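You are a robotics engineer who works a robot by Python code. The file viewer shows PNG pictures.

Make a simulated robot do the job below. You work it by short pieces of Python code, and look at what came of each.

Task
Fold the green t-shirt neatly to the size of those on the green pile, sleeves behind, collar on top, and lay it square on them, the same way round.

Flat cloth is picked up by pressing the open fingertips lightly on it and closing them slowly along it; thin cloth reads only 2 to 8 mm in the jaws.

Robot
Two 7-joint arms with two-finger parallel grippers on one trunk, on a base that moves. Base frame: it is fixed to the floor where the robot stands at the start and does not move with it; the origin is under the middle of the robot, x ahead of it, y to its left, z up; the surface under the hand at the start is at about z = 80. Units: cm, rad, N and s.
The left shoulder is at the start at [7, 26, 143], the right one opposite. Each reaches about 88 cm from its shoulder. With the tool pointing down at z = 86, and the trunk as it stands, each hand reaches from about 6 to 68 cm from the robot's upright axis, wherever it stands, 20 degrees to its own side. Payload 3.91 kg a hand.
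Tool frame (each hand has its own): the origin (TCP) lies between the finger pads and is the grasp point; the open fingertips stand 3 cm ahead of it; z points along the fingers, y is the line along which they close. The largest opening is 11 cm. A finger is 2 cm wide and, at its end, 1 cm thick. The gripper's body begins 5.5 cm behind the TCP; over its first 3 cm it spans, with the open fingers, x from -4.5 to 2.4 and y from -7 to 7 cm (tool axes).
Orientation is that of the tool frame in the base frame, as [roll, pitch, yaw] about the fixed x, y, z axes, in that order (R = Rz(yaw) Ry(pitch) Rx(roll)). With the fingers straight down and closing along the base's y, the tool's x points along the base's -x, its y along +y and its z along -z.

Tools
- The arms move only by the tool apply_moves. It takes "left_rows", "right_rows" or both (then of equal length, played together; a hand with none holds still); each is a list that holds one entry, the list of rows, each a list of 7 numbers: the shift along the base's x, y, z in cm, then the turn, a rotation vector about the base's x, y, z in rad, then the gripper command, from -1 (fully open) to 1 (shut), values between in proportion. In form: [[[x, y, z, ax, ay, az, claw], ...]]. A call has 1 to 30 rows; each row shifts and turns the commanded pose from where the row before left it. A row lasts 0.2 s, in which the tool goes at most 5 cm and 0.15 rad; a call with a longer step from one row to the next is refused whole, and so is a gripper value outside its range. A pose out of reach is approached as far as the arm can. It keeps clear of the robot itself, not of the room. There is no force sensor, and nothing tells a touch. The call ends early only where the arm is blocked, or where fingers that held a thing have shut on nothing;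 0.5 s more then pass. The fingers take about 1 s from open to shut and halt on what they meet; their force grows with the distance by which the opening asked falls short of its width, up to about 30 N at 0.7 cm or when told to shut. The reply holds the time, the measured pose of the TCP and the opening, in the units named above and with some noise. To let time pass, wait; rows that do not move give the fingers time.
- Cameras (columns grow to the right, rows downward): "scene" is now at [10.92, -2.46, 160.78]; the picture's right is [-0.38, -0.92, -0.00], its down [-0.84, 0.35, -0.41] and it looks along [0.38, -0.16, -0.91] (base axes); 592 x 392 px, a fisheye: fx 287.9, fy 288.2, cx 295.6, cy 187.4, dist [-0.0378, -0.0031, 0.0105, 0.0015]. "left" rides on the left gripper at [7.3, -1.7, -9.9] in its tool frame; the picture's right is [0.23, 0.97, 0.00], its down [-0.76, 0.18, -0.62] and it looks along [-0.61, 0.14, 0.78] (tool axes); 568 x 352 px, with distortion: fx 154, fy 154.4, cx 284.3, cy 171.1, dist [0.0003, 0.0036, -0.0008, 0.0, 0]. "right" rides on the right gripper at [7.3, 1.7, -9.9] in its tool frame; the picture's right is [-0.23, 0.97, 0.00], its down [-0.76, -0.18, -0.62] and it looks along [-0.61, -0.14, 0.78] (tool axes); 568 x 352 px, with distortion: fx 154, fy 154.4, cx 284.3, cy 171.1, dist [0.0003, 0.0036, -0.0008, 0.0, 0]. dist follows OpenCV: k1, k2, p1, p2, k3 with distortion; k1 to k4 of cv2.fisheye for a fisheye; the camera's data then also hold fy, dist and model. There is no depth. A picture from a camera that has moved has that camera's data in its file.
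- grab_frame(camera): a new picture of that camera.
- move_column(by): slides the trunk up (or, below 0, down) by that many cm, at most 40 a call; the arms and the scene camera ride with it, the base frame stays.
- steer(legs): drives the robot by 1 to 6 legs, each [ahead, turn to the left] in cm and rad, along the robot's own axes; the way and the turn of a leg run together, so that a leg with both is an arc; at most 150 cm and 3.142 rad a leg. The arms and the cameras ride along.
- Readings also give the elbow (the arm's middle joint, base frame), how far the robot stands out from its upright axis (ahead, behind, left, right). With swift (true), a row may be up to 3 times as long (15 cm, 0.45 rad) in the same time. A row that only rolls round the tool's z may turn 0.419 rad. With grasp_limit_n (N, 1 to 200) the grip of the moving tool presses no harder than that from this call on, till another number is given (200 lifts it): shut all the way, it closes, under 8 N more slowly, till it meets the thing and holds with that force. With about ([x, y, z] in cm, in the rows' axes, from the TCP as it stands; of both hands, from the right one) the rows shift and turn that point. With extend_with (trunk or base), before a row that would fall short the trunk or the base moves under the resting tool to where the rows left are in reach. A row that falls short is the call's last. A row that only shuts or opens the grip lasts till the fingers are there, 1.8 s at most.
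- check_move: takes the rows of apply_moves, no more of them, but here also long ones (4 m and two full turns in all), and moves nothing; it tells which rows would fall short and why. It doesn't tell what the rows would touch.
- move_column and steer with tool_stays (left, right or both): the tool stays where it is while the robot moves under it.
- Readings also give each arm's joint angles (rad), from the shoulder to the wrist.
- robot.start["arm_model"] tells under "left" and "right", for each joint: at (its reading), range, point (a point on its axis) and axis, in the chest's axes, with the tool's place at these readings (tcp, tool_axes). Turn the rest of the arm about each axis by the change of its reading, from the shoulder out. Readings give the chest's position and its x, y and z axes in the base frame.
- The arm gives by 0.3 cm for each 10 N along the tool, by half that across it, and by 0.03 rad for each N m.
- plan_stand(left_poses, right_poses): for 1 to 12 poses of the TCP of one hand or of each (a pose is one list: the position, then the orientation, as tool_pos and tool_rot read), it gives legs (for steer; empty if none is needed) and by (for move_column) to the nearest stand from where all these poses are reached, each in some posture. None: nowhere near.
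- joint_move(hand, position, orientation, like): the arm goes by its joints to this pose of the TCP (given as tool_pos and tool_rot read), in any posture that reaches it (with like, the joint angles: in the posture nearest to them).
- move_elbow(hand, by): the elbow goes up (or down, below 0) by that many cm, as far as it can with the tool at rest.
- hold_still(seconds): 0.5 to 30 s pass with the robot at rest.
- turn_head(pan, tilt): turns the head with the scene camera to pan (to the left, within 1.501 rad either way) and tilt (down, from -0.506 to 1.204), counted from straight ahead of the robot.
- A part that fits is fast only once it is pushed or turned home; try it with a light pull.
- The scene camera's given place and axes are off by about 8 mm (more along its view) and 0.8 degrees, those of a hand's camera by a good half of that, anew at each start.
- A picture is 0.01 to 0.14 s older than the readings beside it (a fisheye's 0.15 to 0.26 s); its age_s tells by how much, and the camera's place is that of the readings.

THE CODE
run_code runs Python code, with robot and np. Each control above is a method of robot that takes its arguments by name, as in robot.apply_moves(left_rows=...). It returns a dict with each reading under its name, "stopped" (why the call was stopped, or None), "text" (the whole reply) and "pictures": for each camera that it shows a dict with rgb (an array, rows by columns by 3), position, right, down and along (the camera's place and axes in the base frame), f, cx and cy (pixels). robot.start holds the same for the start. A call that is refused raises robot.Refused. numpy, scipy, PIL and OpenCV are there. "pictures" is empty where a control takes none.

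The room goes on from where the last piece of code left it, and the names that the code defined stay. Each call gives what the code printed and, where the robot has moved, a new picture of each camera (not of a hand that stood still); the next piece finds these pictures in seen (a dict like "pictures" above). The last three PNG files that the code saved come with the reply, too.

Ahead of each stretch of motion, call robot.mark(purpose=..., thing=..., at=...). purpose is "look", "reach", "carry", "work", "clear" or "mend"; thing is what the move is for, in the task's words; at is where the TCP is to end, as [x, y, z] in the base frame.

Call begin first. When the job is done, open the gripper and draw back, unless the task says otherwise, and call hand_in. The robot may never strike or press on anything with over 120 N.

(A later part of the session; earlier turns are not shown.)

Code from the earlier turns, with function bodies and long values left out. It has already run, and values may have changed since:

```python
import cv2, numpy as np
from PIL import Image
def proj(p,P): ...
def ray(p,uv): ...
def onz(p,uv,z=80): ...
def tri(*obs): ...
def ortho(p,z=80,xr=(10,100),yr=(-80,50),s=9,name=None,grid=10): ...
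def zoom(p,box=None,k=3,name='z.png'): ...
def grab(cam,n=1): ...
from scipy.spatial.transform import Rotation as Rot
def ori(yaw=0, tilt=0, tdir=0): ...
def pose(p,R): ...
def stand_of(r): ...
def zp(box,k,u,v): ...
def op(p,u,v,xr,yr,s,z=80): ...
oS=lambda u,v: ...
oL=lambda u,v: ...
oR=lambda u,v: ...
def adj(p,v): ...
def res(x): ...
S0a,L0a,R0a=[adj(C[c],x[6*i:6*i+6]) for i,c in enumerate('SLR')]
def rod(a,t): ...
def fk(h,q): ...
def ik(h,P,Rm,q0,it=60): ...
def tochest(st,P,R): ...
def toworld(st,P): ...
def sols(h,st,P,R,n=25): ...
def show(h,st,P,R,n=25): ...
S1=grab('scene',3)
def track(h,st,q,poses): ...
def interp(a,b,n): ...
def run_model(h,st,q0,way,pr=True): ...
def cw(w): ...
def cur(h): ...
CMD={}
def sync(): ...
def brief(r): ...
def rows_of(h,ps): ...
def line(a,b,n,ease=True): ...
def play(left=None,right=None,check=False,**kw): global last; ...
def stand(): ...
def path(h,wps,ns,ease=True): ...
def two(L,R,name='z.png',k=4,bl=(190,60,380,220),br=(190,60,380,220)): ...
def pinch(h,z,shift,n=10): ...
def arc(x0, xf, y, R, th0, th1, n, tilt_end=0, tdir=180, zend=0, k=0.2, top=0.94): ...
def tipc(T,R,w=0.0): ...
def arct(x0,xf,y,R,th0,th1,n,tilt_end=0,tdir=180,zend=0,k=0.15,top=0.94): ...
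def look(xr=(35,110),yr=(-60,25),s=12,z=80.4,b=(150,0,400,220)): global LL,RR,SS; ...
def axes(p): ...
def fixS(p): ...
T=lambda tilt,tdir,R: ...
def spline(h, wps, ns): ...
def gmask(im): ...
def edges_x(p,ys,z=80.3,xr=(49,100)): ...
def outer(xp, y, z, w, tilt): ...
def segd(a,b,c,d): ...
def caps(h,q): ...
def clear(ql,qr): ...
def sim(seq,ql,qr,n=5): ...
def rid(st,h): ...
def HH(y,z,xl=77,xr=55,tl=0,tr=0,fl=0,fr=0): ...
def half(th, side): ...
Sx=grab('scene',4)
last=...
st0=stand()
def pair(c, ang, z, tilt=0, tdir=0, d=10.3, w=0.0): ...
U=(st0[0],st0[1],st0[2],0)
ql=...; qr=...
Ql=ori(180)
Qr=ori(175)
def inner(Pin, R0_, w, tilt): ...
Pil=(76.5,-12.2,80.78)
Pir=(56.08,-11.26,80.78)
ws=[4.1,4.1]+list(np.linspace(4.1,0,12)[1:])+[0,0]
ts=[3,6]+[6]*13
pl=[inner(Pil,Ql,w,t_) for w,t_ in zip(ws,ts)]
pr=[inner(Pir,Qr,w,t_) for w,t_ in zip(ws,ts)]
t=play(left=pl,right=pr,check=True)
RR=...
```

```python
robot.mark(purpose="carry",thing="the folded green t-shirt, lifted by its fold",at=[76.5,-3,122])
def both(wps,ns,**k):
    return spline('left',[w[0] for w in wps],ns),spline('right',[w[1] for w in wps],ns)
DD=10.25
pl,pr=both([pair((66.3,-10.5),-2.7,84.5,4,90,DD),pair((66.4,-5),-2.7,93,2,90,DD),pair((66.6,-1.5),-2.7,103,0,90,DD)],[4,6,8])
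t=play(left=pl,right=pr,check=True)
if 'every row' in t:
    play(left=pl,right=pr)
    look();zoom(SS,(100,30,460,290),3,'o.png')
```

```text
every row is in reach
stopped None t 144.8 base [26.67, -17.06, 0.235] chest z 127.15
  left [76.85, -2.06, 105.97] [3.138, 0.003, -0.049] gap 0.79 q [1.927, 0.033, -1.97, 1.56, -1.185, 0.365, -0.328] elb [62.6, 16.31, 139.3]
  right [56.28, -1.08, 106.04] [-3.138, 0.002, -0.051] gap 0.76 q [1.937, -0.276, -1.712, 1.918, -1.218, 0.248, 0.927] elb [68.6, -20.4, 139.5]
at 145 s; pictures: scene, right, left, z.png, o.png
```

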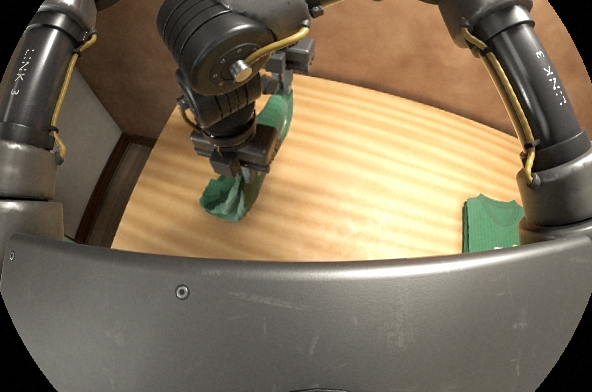

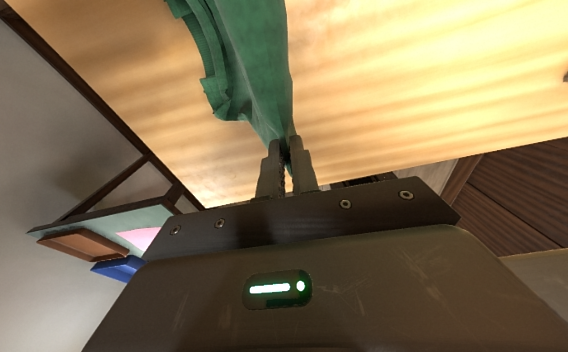

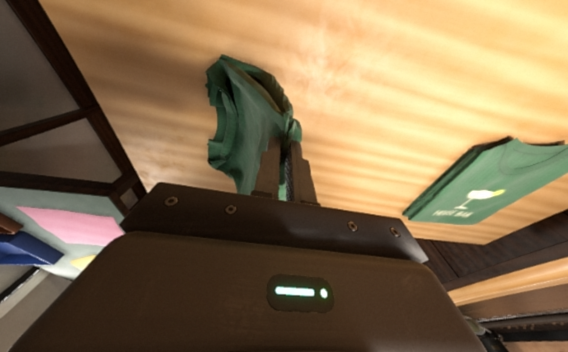

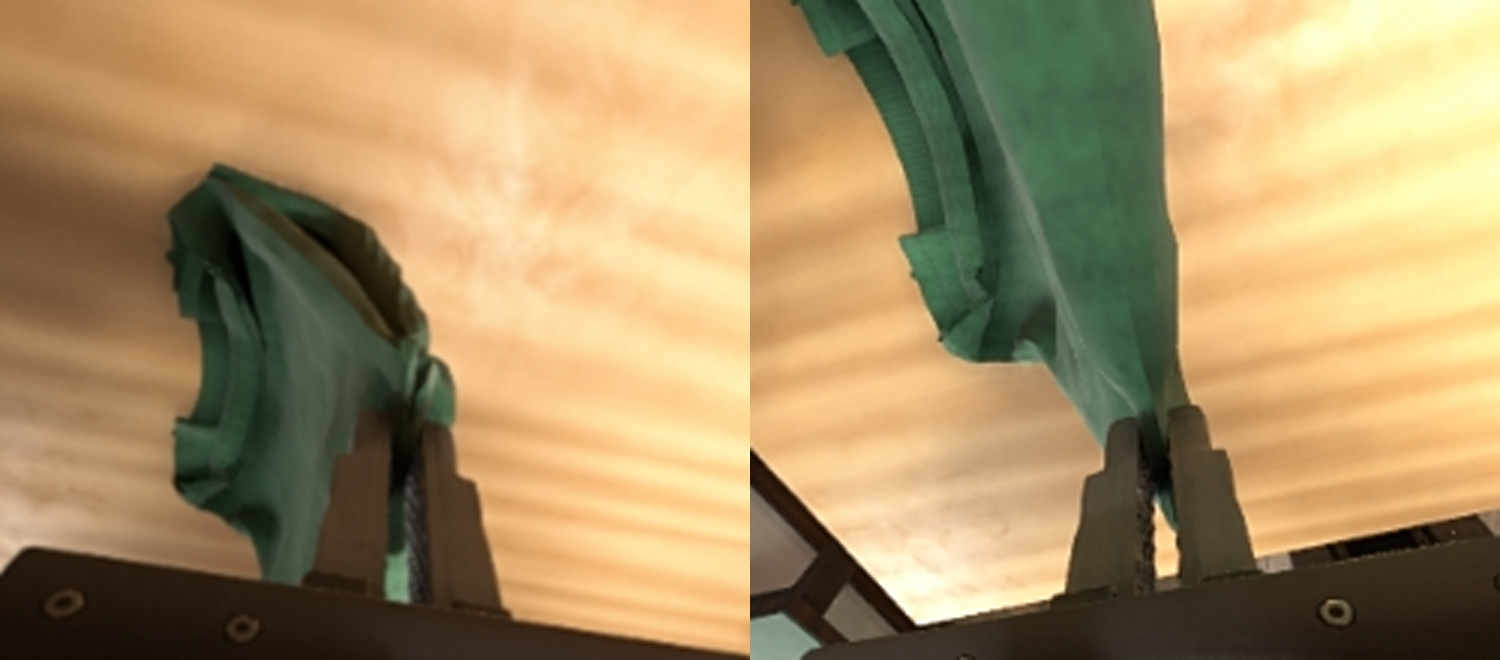

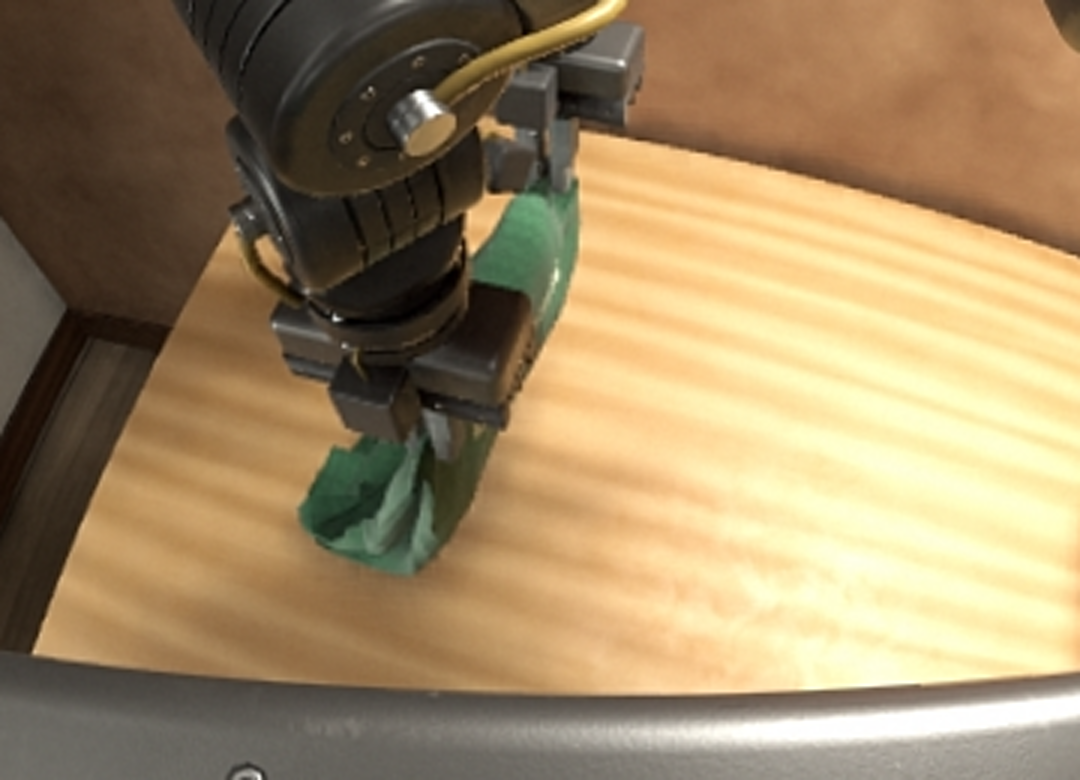

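```python
robot.mark(purpose="carry",thing="the folded green t-shirt, to the green pile",at=[70,4,122])
last=robot.move_column(by=15.8);brief(last);sync()
La=grab('left',2);Ra=grab('right',2);two(La,Ra,name='z0.png',k=3,bl=(150,0,400,220),br=(150,0,400,220))
zt=(CMD['left'][0][2]+CMD['right'][0][2])/2-3
N=24;pl=[];pr=[]
for i in range(1,N+1):
    s=i/N;s=0.35*s+0.65*s*s*(3-2*s)
    a,b=pair((66.6+(73.5-66.6)*s,-1.5+(-6+1.5)*s),-2.7+(107+2.7)*s,zt+0.6*s,10*s,13.5,DD);pl.append(a);pr.append(b)
t=play(left=pl,right=pr,check=True)
if 'every row' in t:
    play(left=pl,right=pr)
    look();zoom(SS,(150,20,450,280),3,'o.png')
```

```text
stopped None t 147.3 base [26.67, -17.06, 0.235] chest z 142.78
  left [76.87, -2.04, 121.7] [3.138, 0.003, -0.051] gap 0.79 q [1.93, 0.033, -1.97, 1.56, -1.185, 0.368, -0.326] elb [62.6, 16.3, 155.0]
  right [56.38, -1.03, 121.77] [-3.138, 0.002, -0.051] gap 0.76 q [1.943, -0.276, -1.712, 1.916, -1.215, 0.251, 0.925] elb [68.6, -20.5, 155.3]
every row is in reach
stopped None t 153.2 base [26.67, -17.06, 0.235] chest z 142.76
  left [69.97, 3.61, 122.34] [2.971, 0.009, 1.869] gap 0.68 q [1.977, 0.246, -1.918, 2.059, -1.213, 0.07, 1.852] elb [59.59, 23.8, 156.6]
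  right [75.92, -16.0, 122.35] [2.96, 0.012, 1.866] gap 0.7 q [2.0, 0.23, -1.963, 2.016, -1.169, 0.077, -1.452] elb [74.2, -38.7, 157.3]
at 154 s; pictures: scene, right, left, z0.png, z.png, o.png
```

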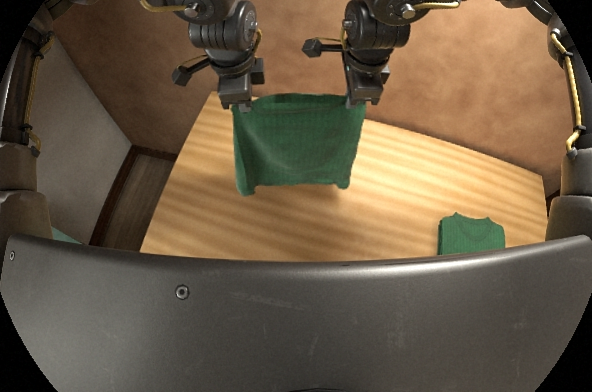

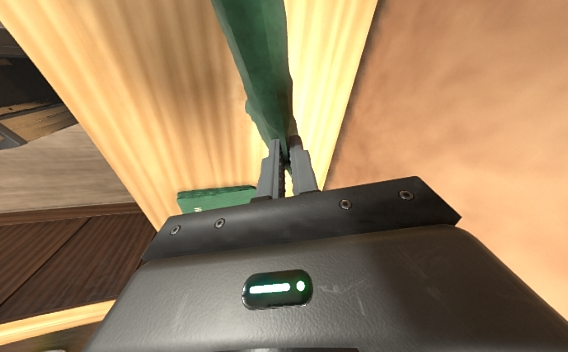

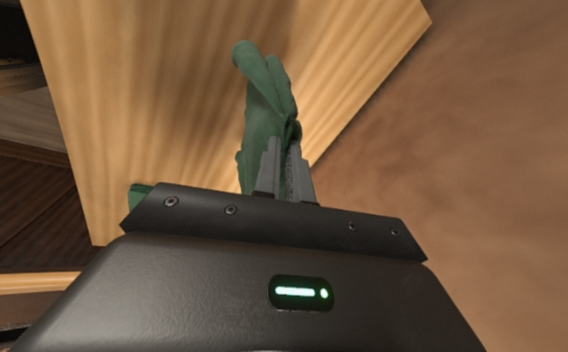

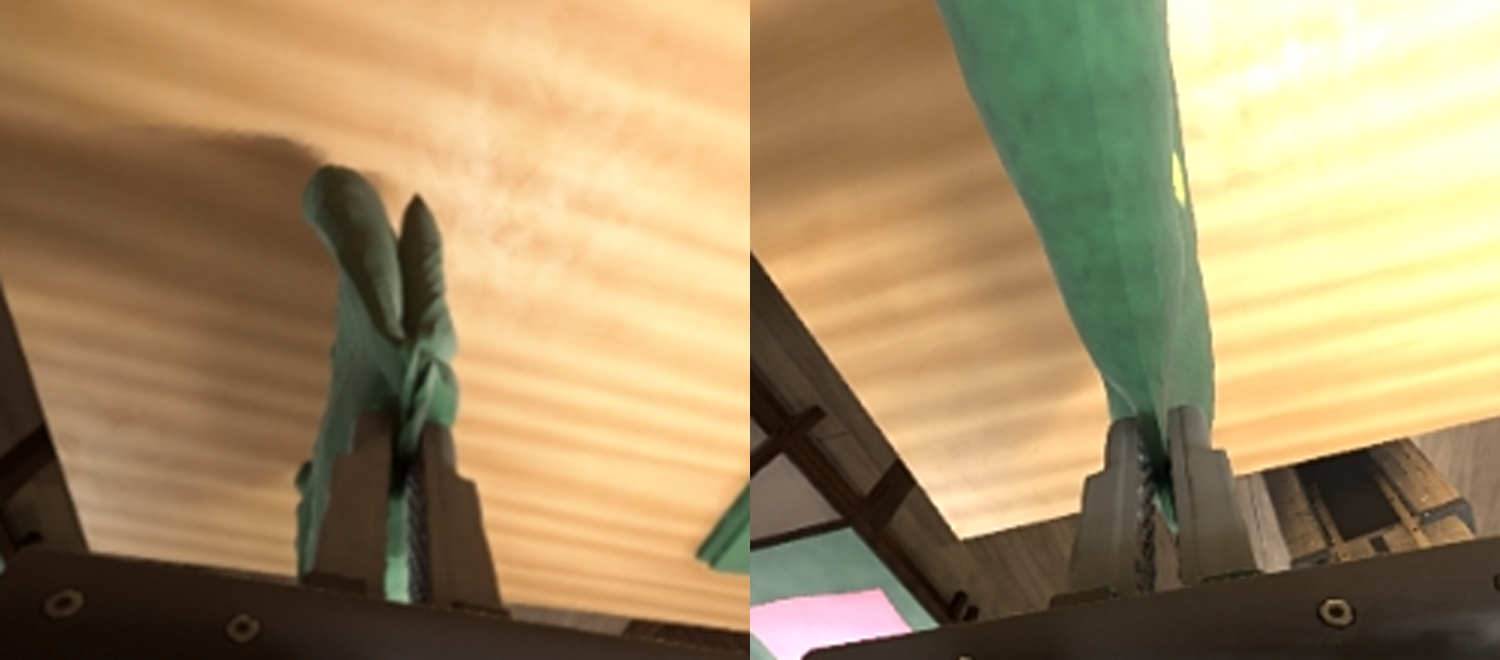

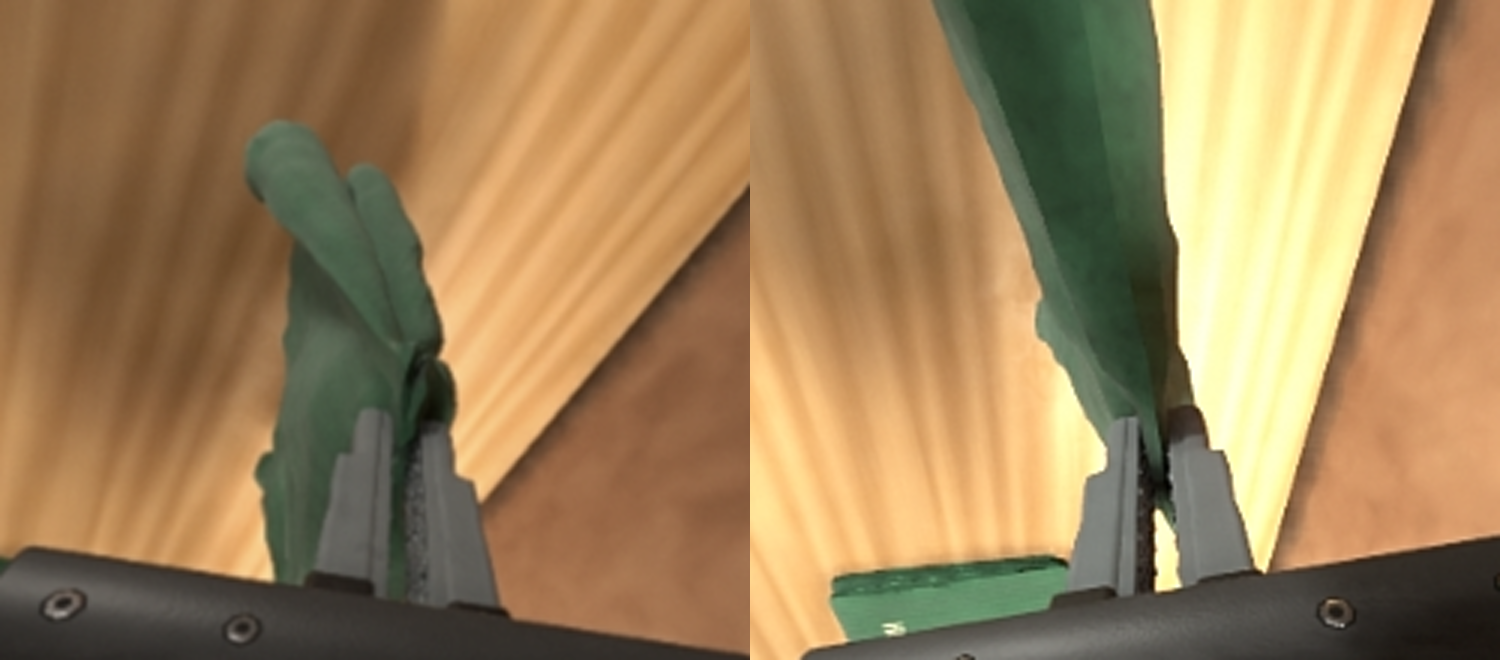

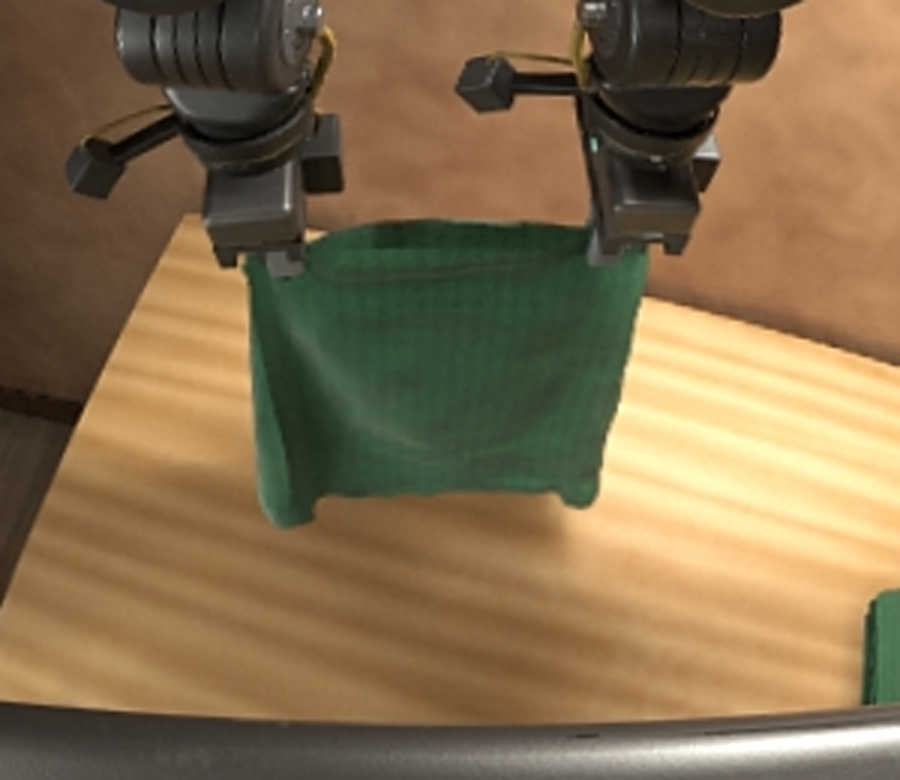

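```python
def endof(b,legs):
    x,y,h=b
    for a,t in legs:
        if abs(t)<1e-6: x+=a*np.cos(h);y+=a*np.sin(h)
        else: x+=a/t*(np.sin(h+t)-np.sin(h)); y+=-a/t*(np.cos(h+t)-np.cos(h)); h+=t
    return x,y,h
b=last['robot x, y, heading'];l1=[-15,0.35];x1,y1,h1=endof(b,[l1])
goal=(7.5,-59.5,-0.04);hh=np.arctan2(y1-goal[1],x1-goal[0]);dd=np.hypot(y1-goal[1],x1-goal[0])
legs=[l1,[0,float(hh-h1)],[-float(dd),0],[0,float(goal[2]-hh)]];print(np.round(legs,2),np.round(endof(b,legs),2))
robot.mark(purpose="carry",thing="the folded green t-shirt, to the green pile",at=[55,-51,122])
last=robot.steer(legs=legs);brief(last);sync()
look(xr=(32,90),yr=(-95,-40),s=14,z=83.2);zoom(SS,(180,20,480,280),3,'o2.png')
```

```text
[[-15.     0.35]
 [  0.     0.84]
 [-36.9    0.  ]
 [  0.    -1.46]] [ 7.50e+00 -5.95e+01 -4.00e-02]
stopped None t 163.5 base [7.28, -59.64, -0.041] chest z 142.76
  left [55.17, -51.38, 122.34] [2.972, 0.01, 1.592] gap 0.65 q [1.976, 0.25, -1.915, 2.058, -1.215, 0.072, 1.847] elb [50.7, -29.1, 156.5]
  right [55.6, -71.86, 122.31] [2.962, 0.014, 1.592] gap 0.68 q [1.997, 0.23, -1.962, 2.014, -1.171, 0.079, -1.454] elb [47.8, -93.4, 157.2]
at 166 s; pictures: scene, right, left, o.png, z.png, o2.png
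```

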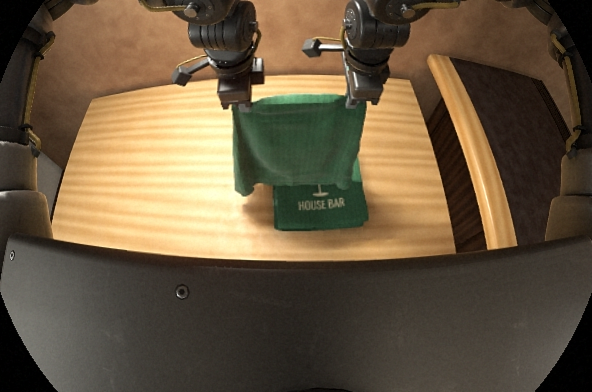

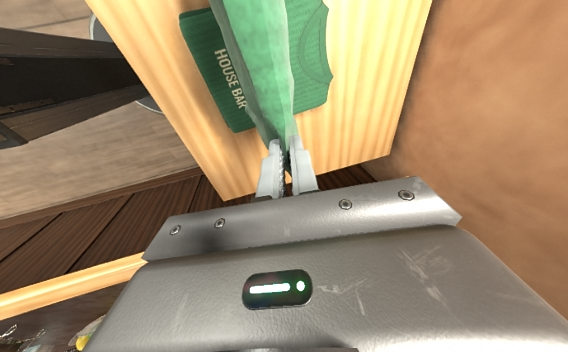

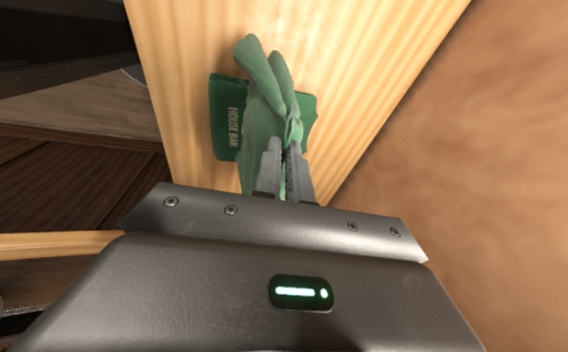

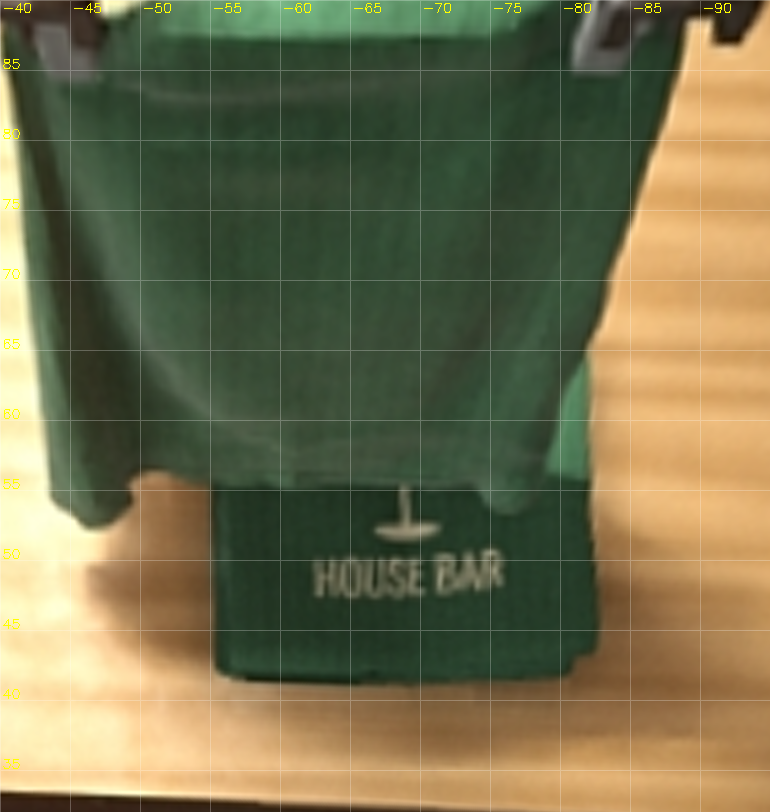

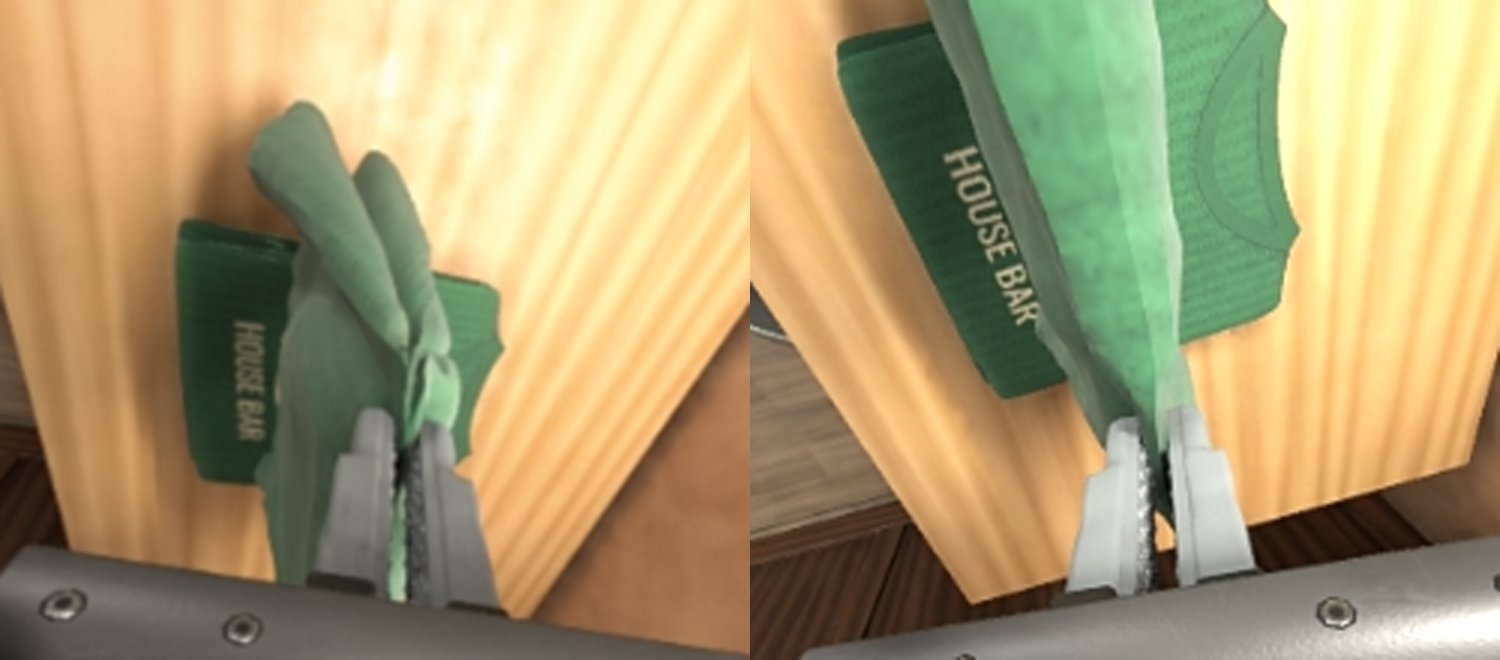

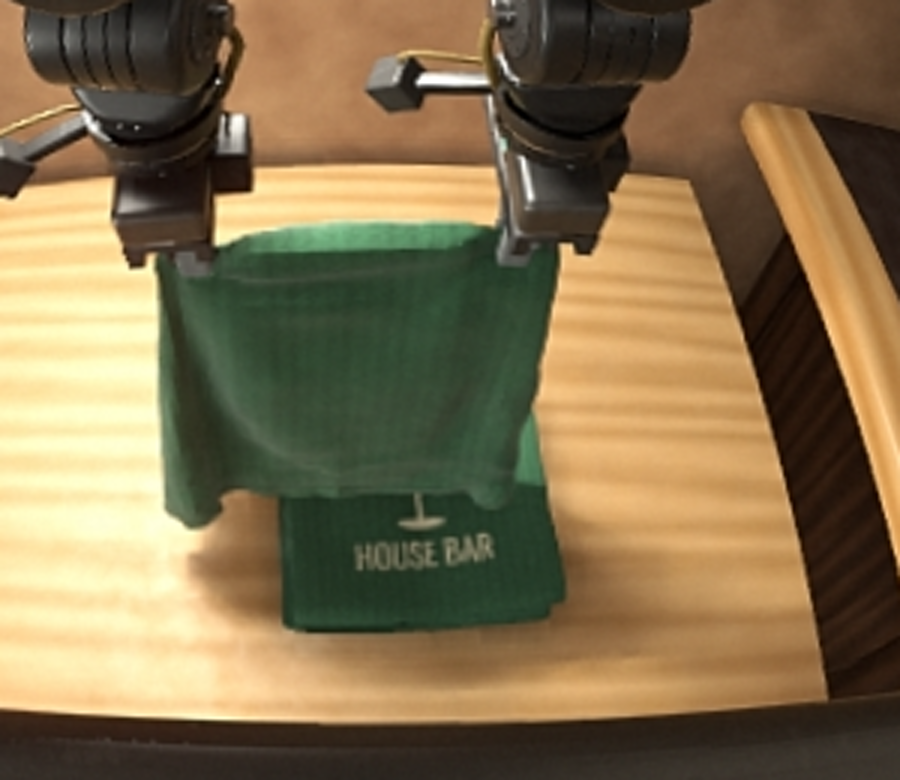

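```python
Rp=RR;ortho(Rp,z=83.0,xr=(35,85),yr=(-90,-48),s=16,grid=5,name='o2.png')
def onpile(x,z,tilt,w=0.0,dy=0,ang=92.3): return pair((x,-68.6+0.04*(x-42.3)+dy),ang,z,tilt,2.3,10.35,w)
robot.mark(purpose="carry",thing="the folded green t-shirt, onto the green pile",at=[58,-57.6,106])
a=onpile(84.5,118.5,30)
def sline(a,b,n):
    d=(b[1]*a[1].inv()).as_rotvec();out=[]
    for t in np.linspace(0,1,n+1)[1:]:
        s=t*t*(3-2*t);out.append((a[0]*(1-s)+b[0]*s,Rot.from_rotvec(d*s)*a[1],a[2]*(1-s)+b[2]*s))
    return out
pl=sline(CMD['left'],a[0],20);pr=sline(CMD['right'],a[1],20)
t=play(left=pl,right=pr,check=True)
if 'every row' in t:
    play(left=pl,right=pr)
    pl,pr=both([onpile(81,113.5,28),onpile(73,109.5,26),onpile(61,104,25)],[6,7,10])
    t=play(left=pl,right=pr,check=True)
    if 'every row' in t and not last['stopped']: play(left=pl,right=pr)
    SS=grab('scene',3);LL=grab('left',2);RR=grab('right',2);two(LL,RR,k=2.5,bl=(130,0,430,220),br=(130,0,430,220));zoom(SS,(220,60,420,260),5,'o.png')
```

```text
every row is in reach
stopped None t 171.2 base [7.28, -59.64, -0.041] chest z 142.79
  left [82.62, -56.7, 121.08] [2.618, 0.0, 1.607] gap 0.63 q [1.791, -0.091, -2.152, 0.897, -0.988, 0.065, 1.169] elb [52.3, -41.6, 149.3]
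  right [83.44, -77.35, 121.04] [2.62, -0.005, 1.611] gap 0.68 q [1.801, 0.129, -2.149, 1.014, -0.864, 0.075, -2.218] elb [50.6, -89.9, 149.8]
every row is in reach
stopped None t 176.6 base [7.28, -59.64, -0.041] chest z 142.88
  left [59.35, -57.59, 106.76] [2.703, -0.002, 1.611] gap 0.63 q [1.646, -0.023, -2.126, 1.772, -1.141, -0.452, 1.878] elb [53.2, -39.2, 144.1]
  right [60.1, -78.32, 106.77] [2.705, -0.005, 1.615] gap 0.68 q [1.676, 0.356, -2.199, 1.937, -0.908, -0.539, -1.731] elb [49.3, -98.4, 144.8]
at 177 s; pictures: scene, right, left, o2.png, z.png, o.png
```

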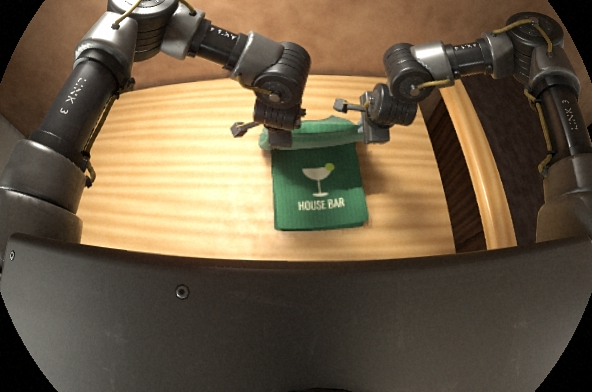

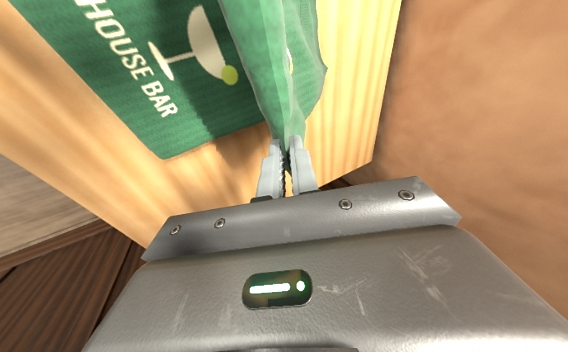

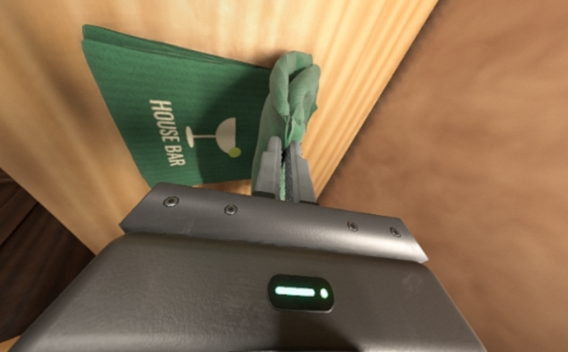

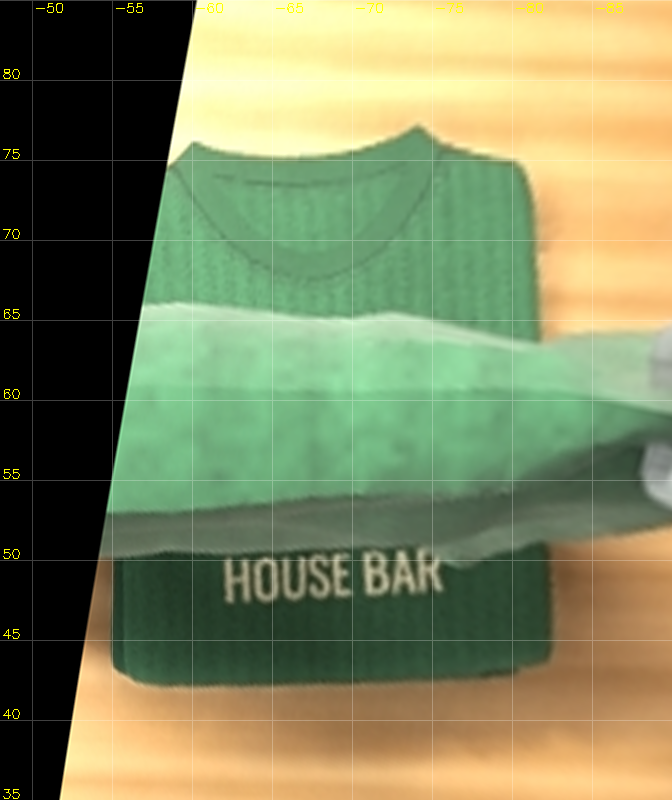

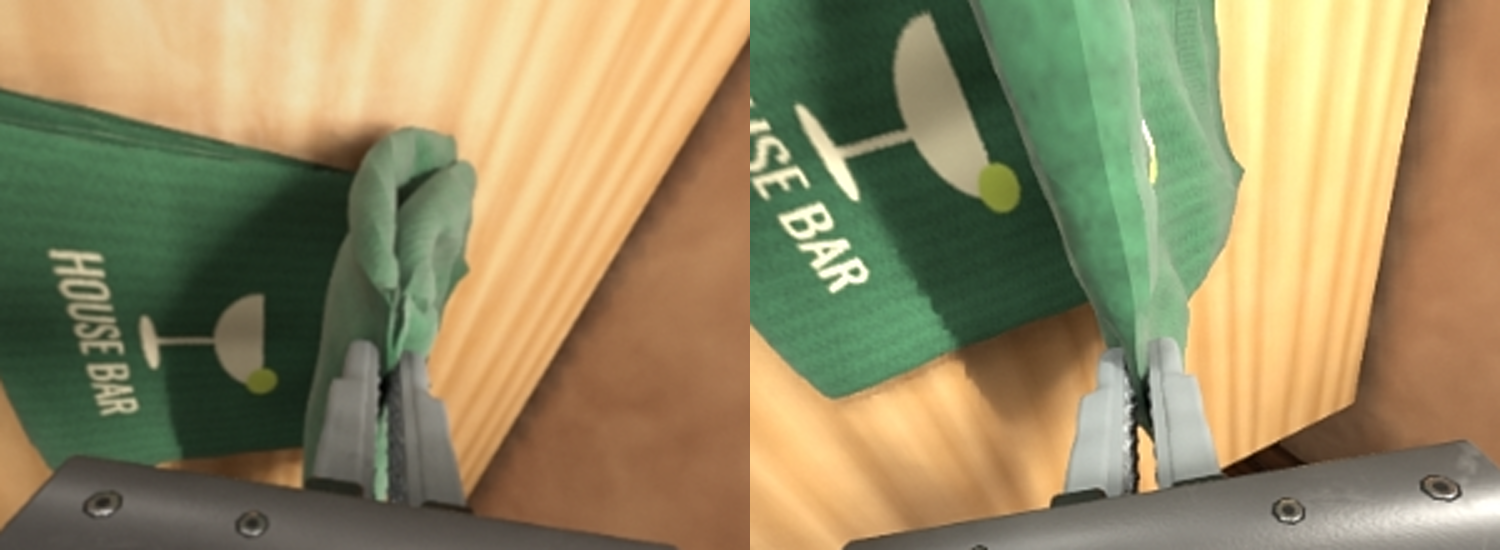

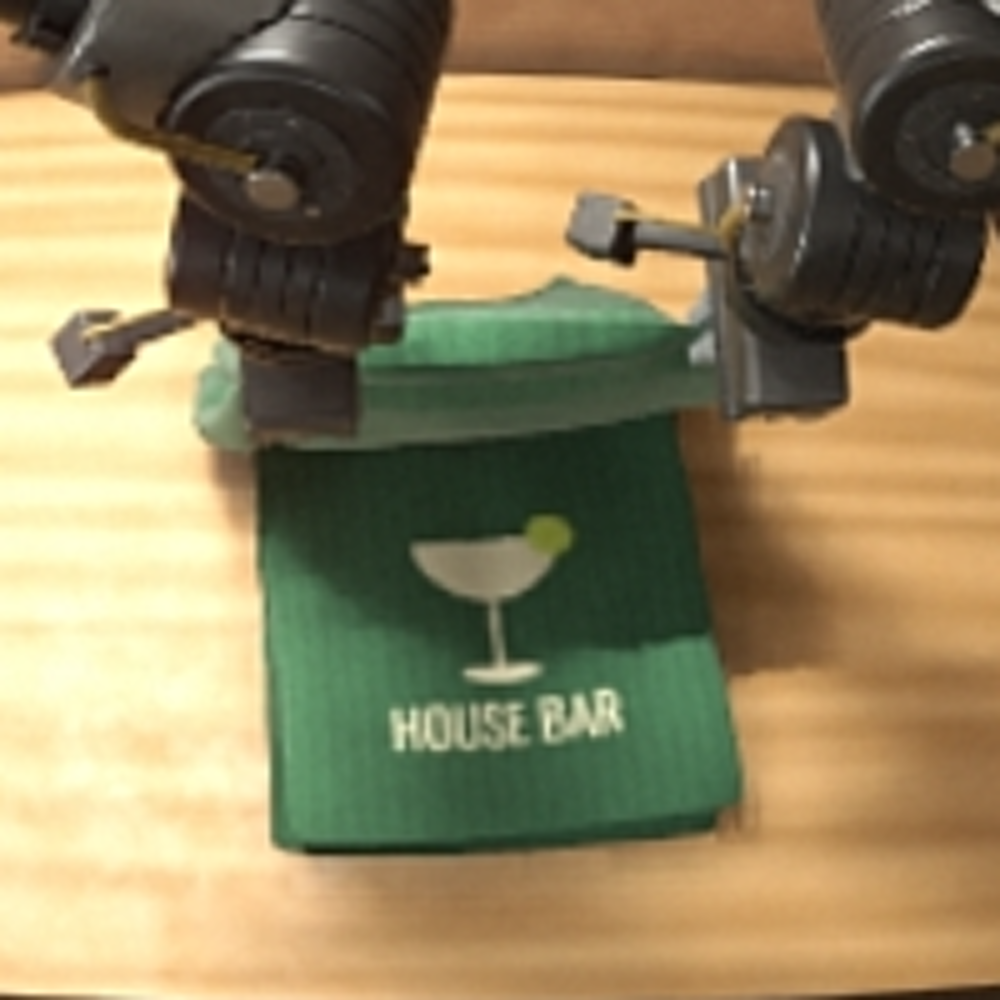

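```python
SS=grab('scene',4);LL=grab('left',3);RR=grab('right',3)
ims=[ortho(p,z=84,xr=(38,84),yr=(-86,-46),s=12,grid=5) for p in (fixS(SS),LL,RR)]
Image.fromarray(np.hstack(ims)).save('o.png');zoom(LL,(220,30,360,170),7,'z.png');zoom(SS,(245,105,385,175),9,'z2.png')
```

```text
at 177 s; pictures: o.png, z.png, z2.png
```

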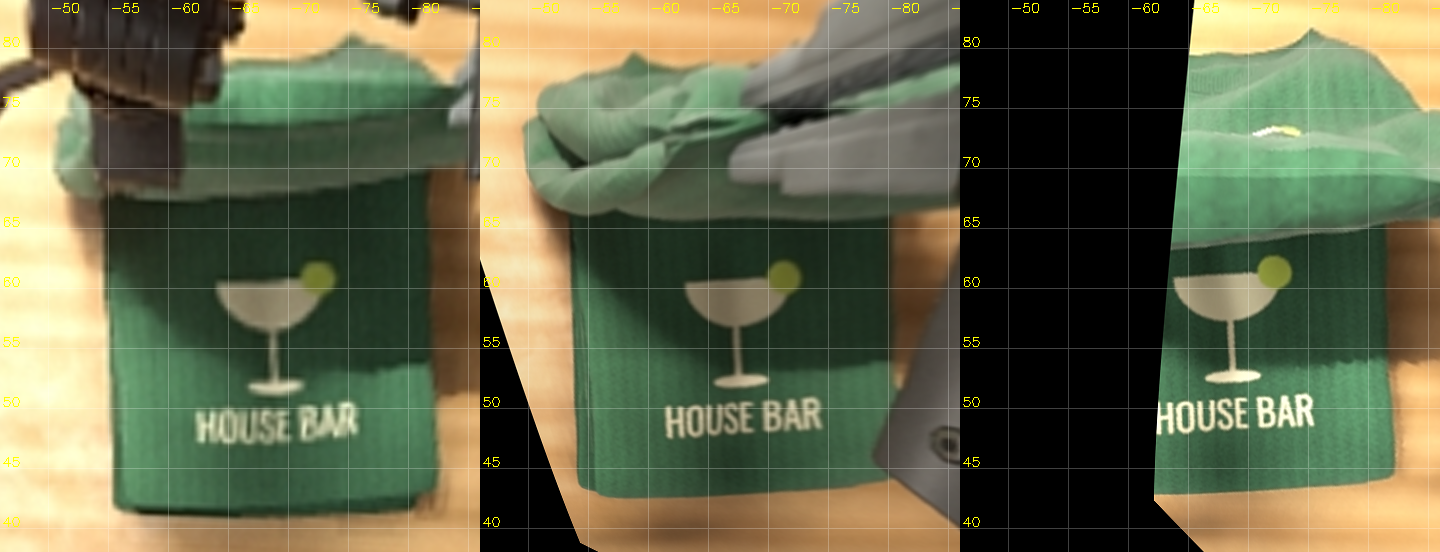

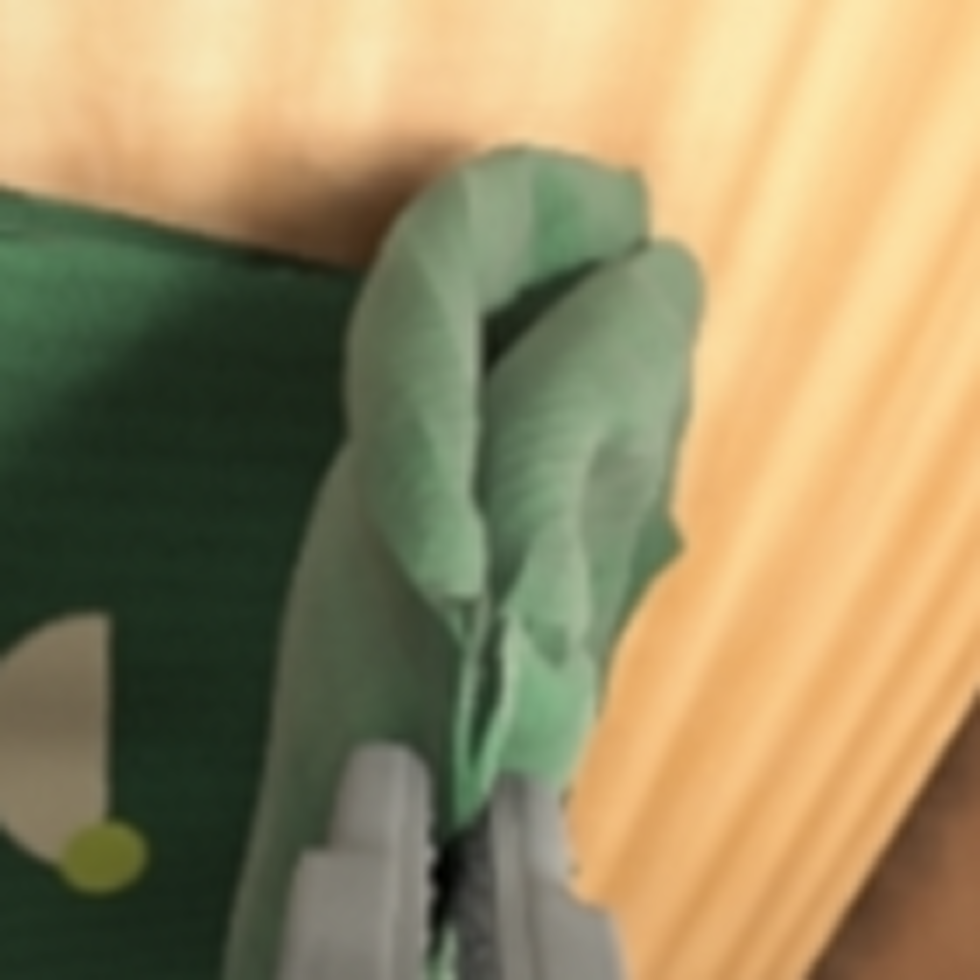

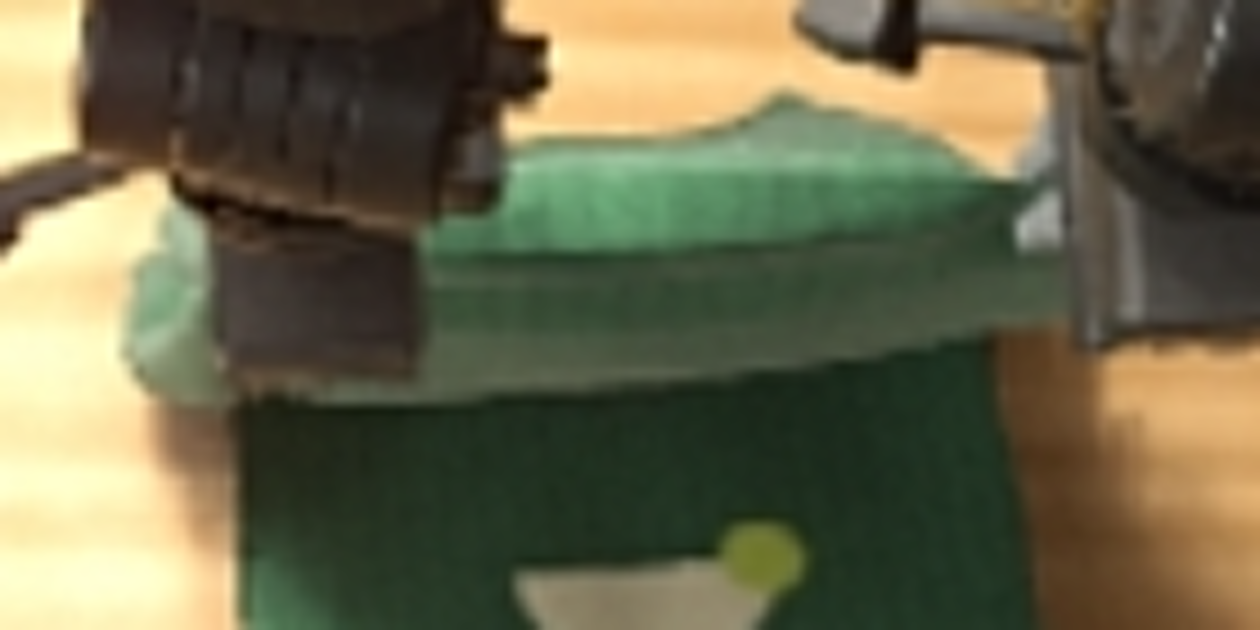

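```python
robot.mark(purpose="carry",thing="the folded green t-shirt, onto the green pile",at=[45.5,-58,90])
pl,pr=both([onpile(54,98.5,25),onpile(49.8,93,26),onpile(47.2,87.2,28)],[6,5,6])
t=play(left=pl,right=pr,check=True)
def look2(z=84):
    global SS,LL,RR
    SS=grab('scene',4);LL=grab('left',3);RR=grab('right',3)
    ims=[ortho(p,z=z,xr=(36,84),yr=(-88,-46),s=12,grid=5) for p in (fixS(SS),LL,RR)]
    Image.fromarray(np.hstack(ims)).save('o.png');two(LL,RR,k=1.8,bl=(130,0,568,260),br=(130,0,568,260));zoom(SS,(235,95,405,255),6,'z2.png')
if 'every row' in t:
    play(left=pl,right=pr);look2()
```

```text
every row is in reach
stopped None t 181.2 base [7.28, -59.64, -0.041] chest z 142.69
  left [45.38, -58.17, 89.85] [2.656, 0.0, 1.609] gap 0.65 q [1.161, -0.175, -2.274, 1.686, -1.267, -0.908, 2.129] elb [48.2, -44.4, 126.1]
  right [46.21, -78.87, 89.84] [2.655, 0.0, 1.614] gap 0.68 q [1.126, 0.442, -2.204, 1.948, -0.632, -1.121, -2.035] elb [43.9, -101.3, 125.9]
at 184 s; pictures: scene, right, left, o.png, z.png, z2.png
```

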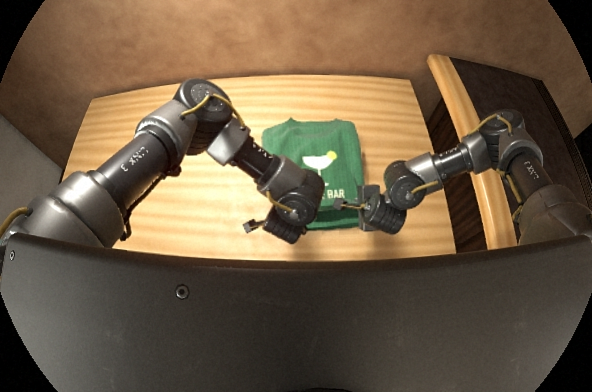

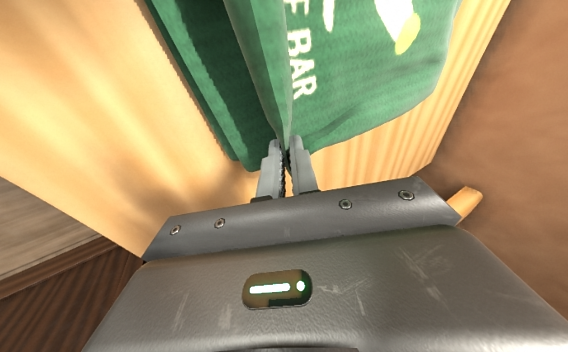

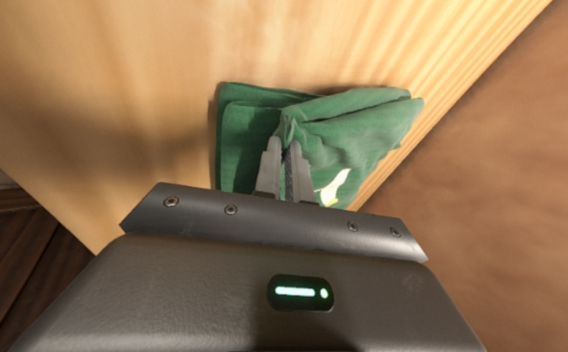

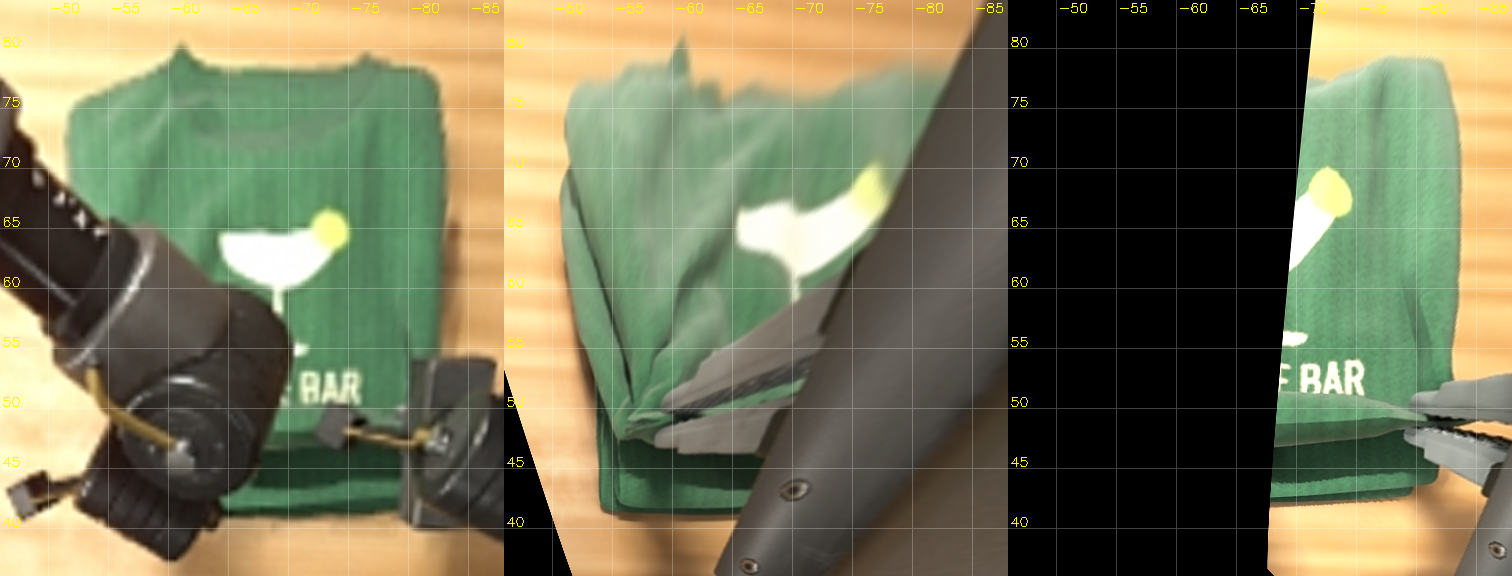

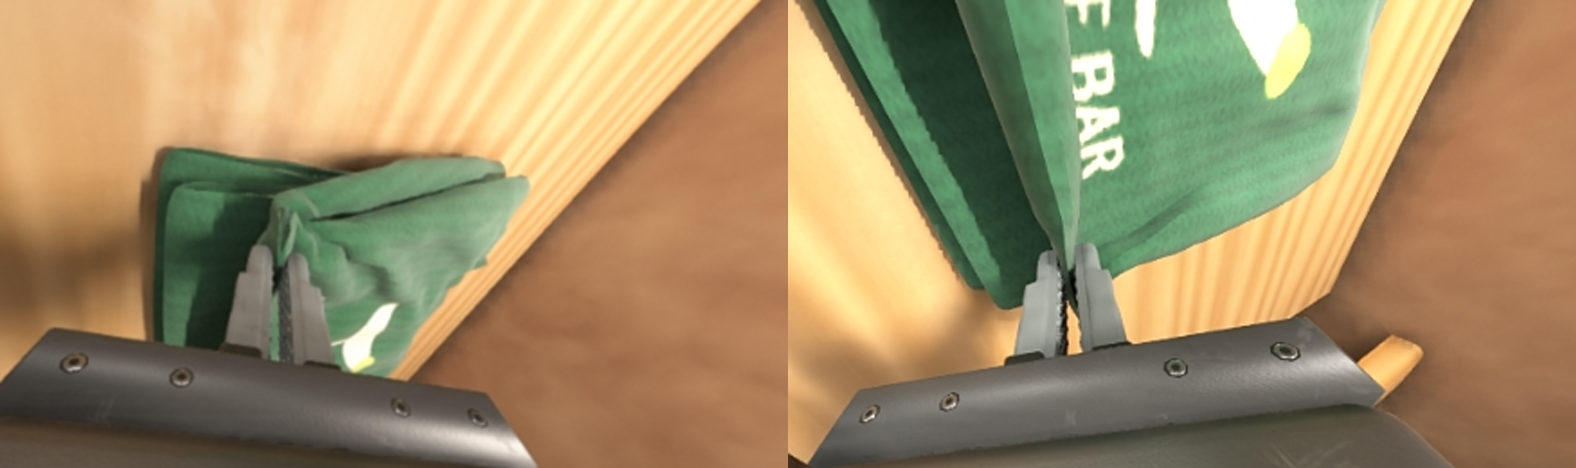

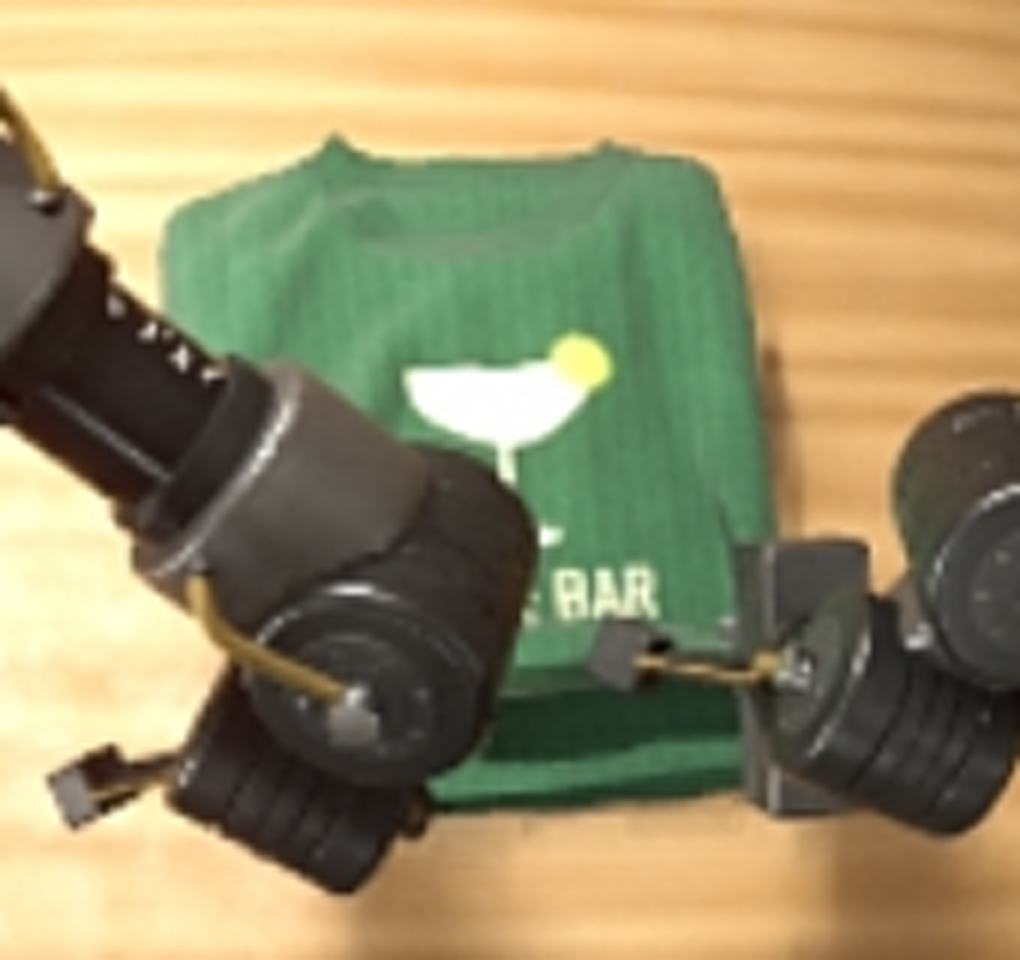

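```python
zoom(LL,(260,70,440,220),7,'z.png');zoom(RR,(300,0,480,150),6,'z3.png');zoom(SS,(250,108,370,198),10,'z2.png')
```

```text
at 184 s; pictures: z.png, z3.png, z2.png
```

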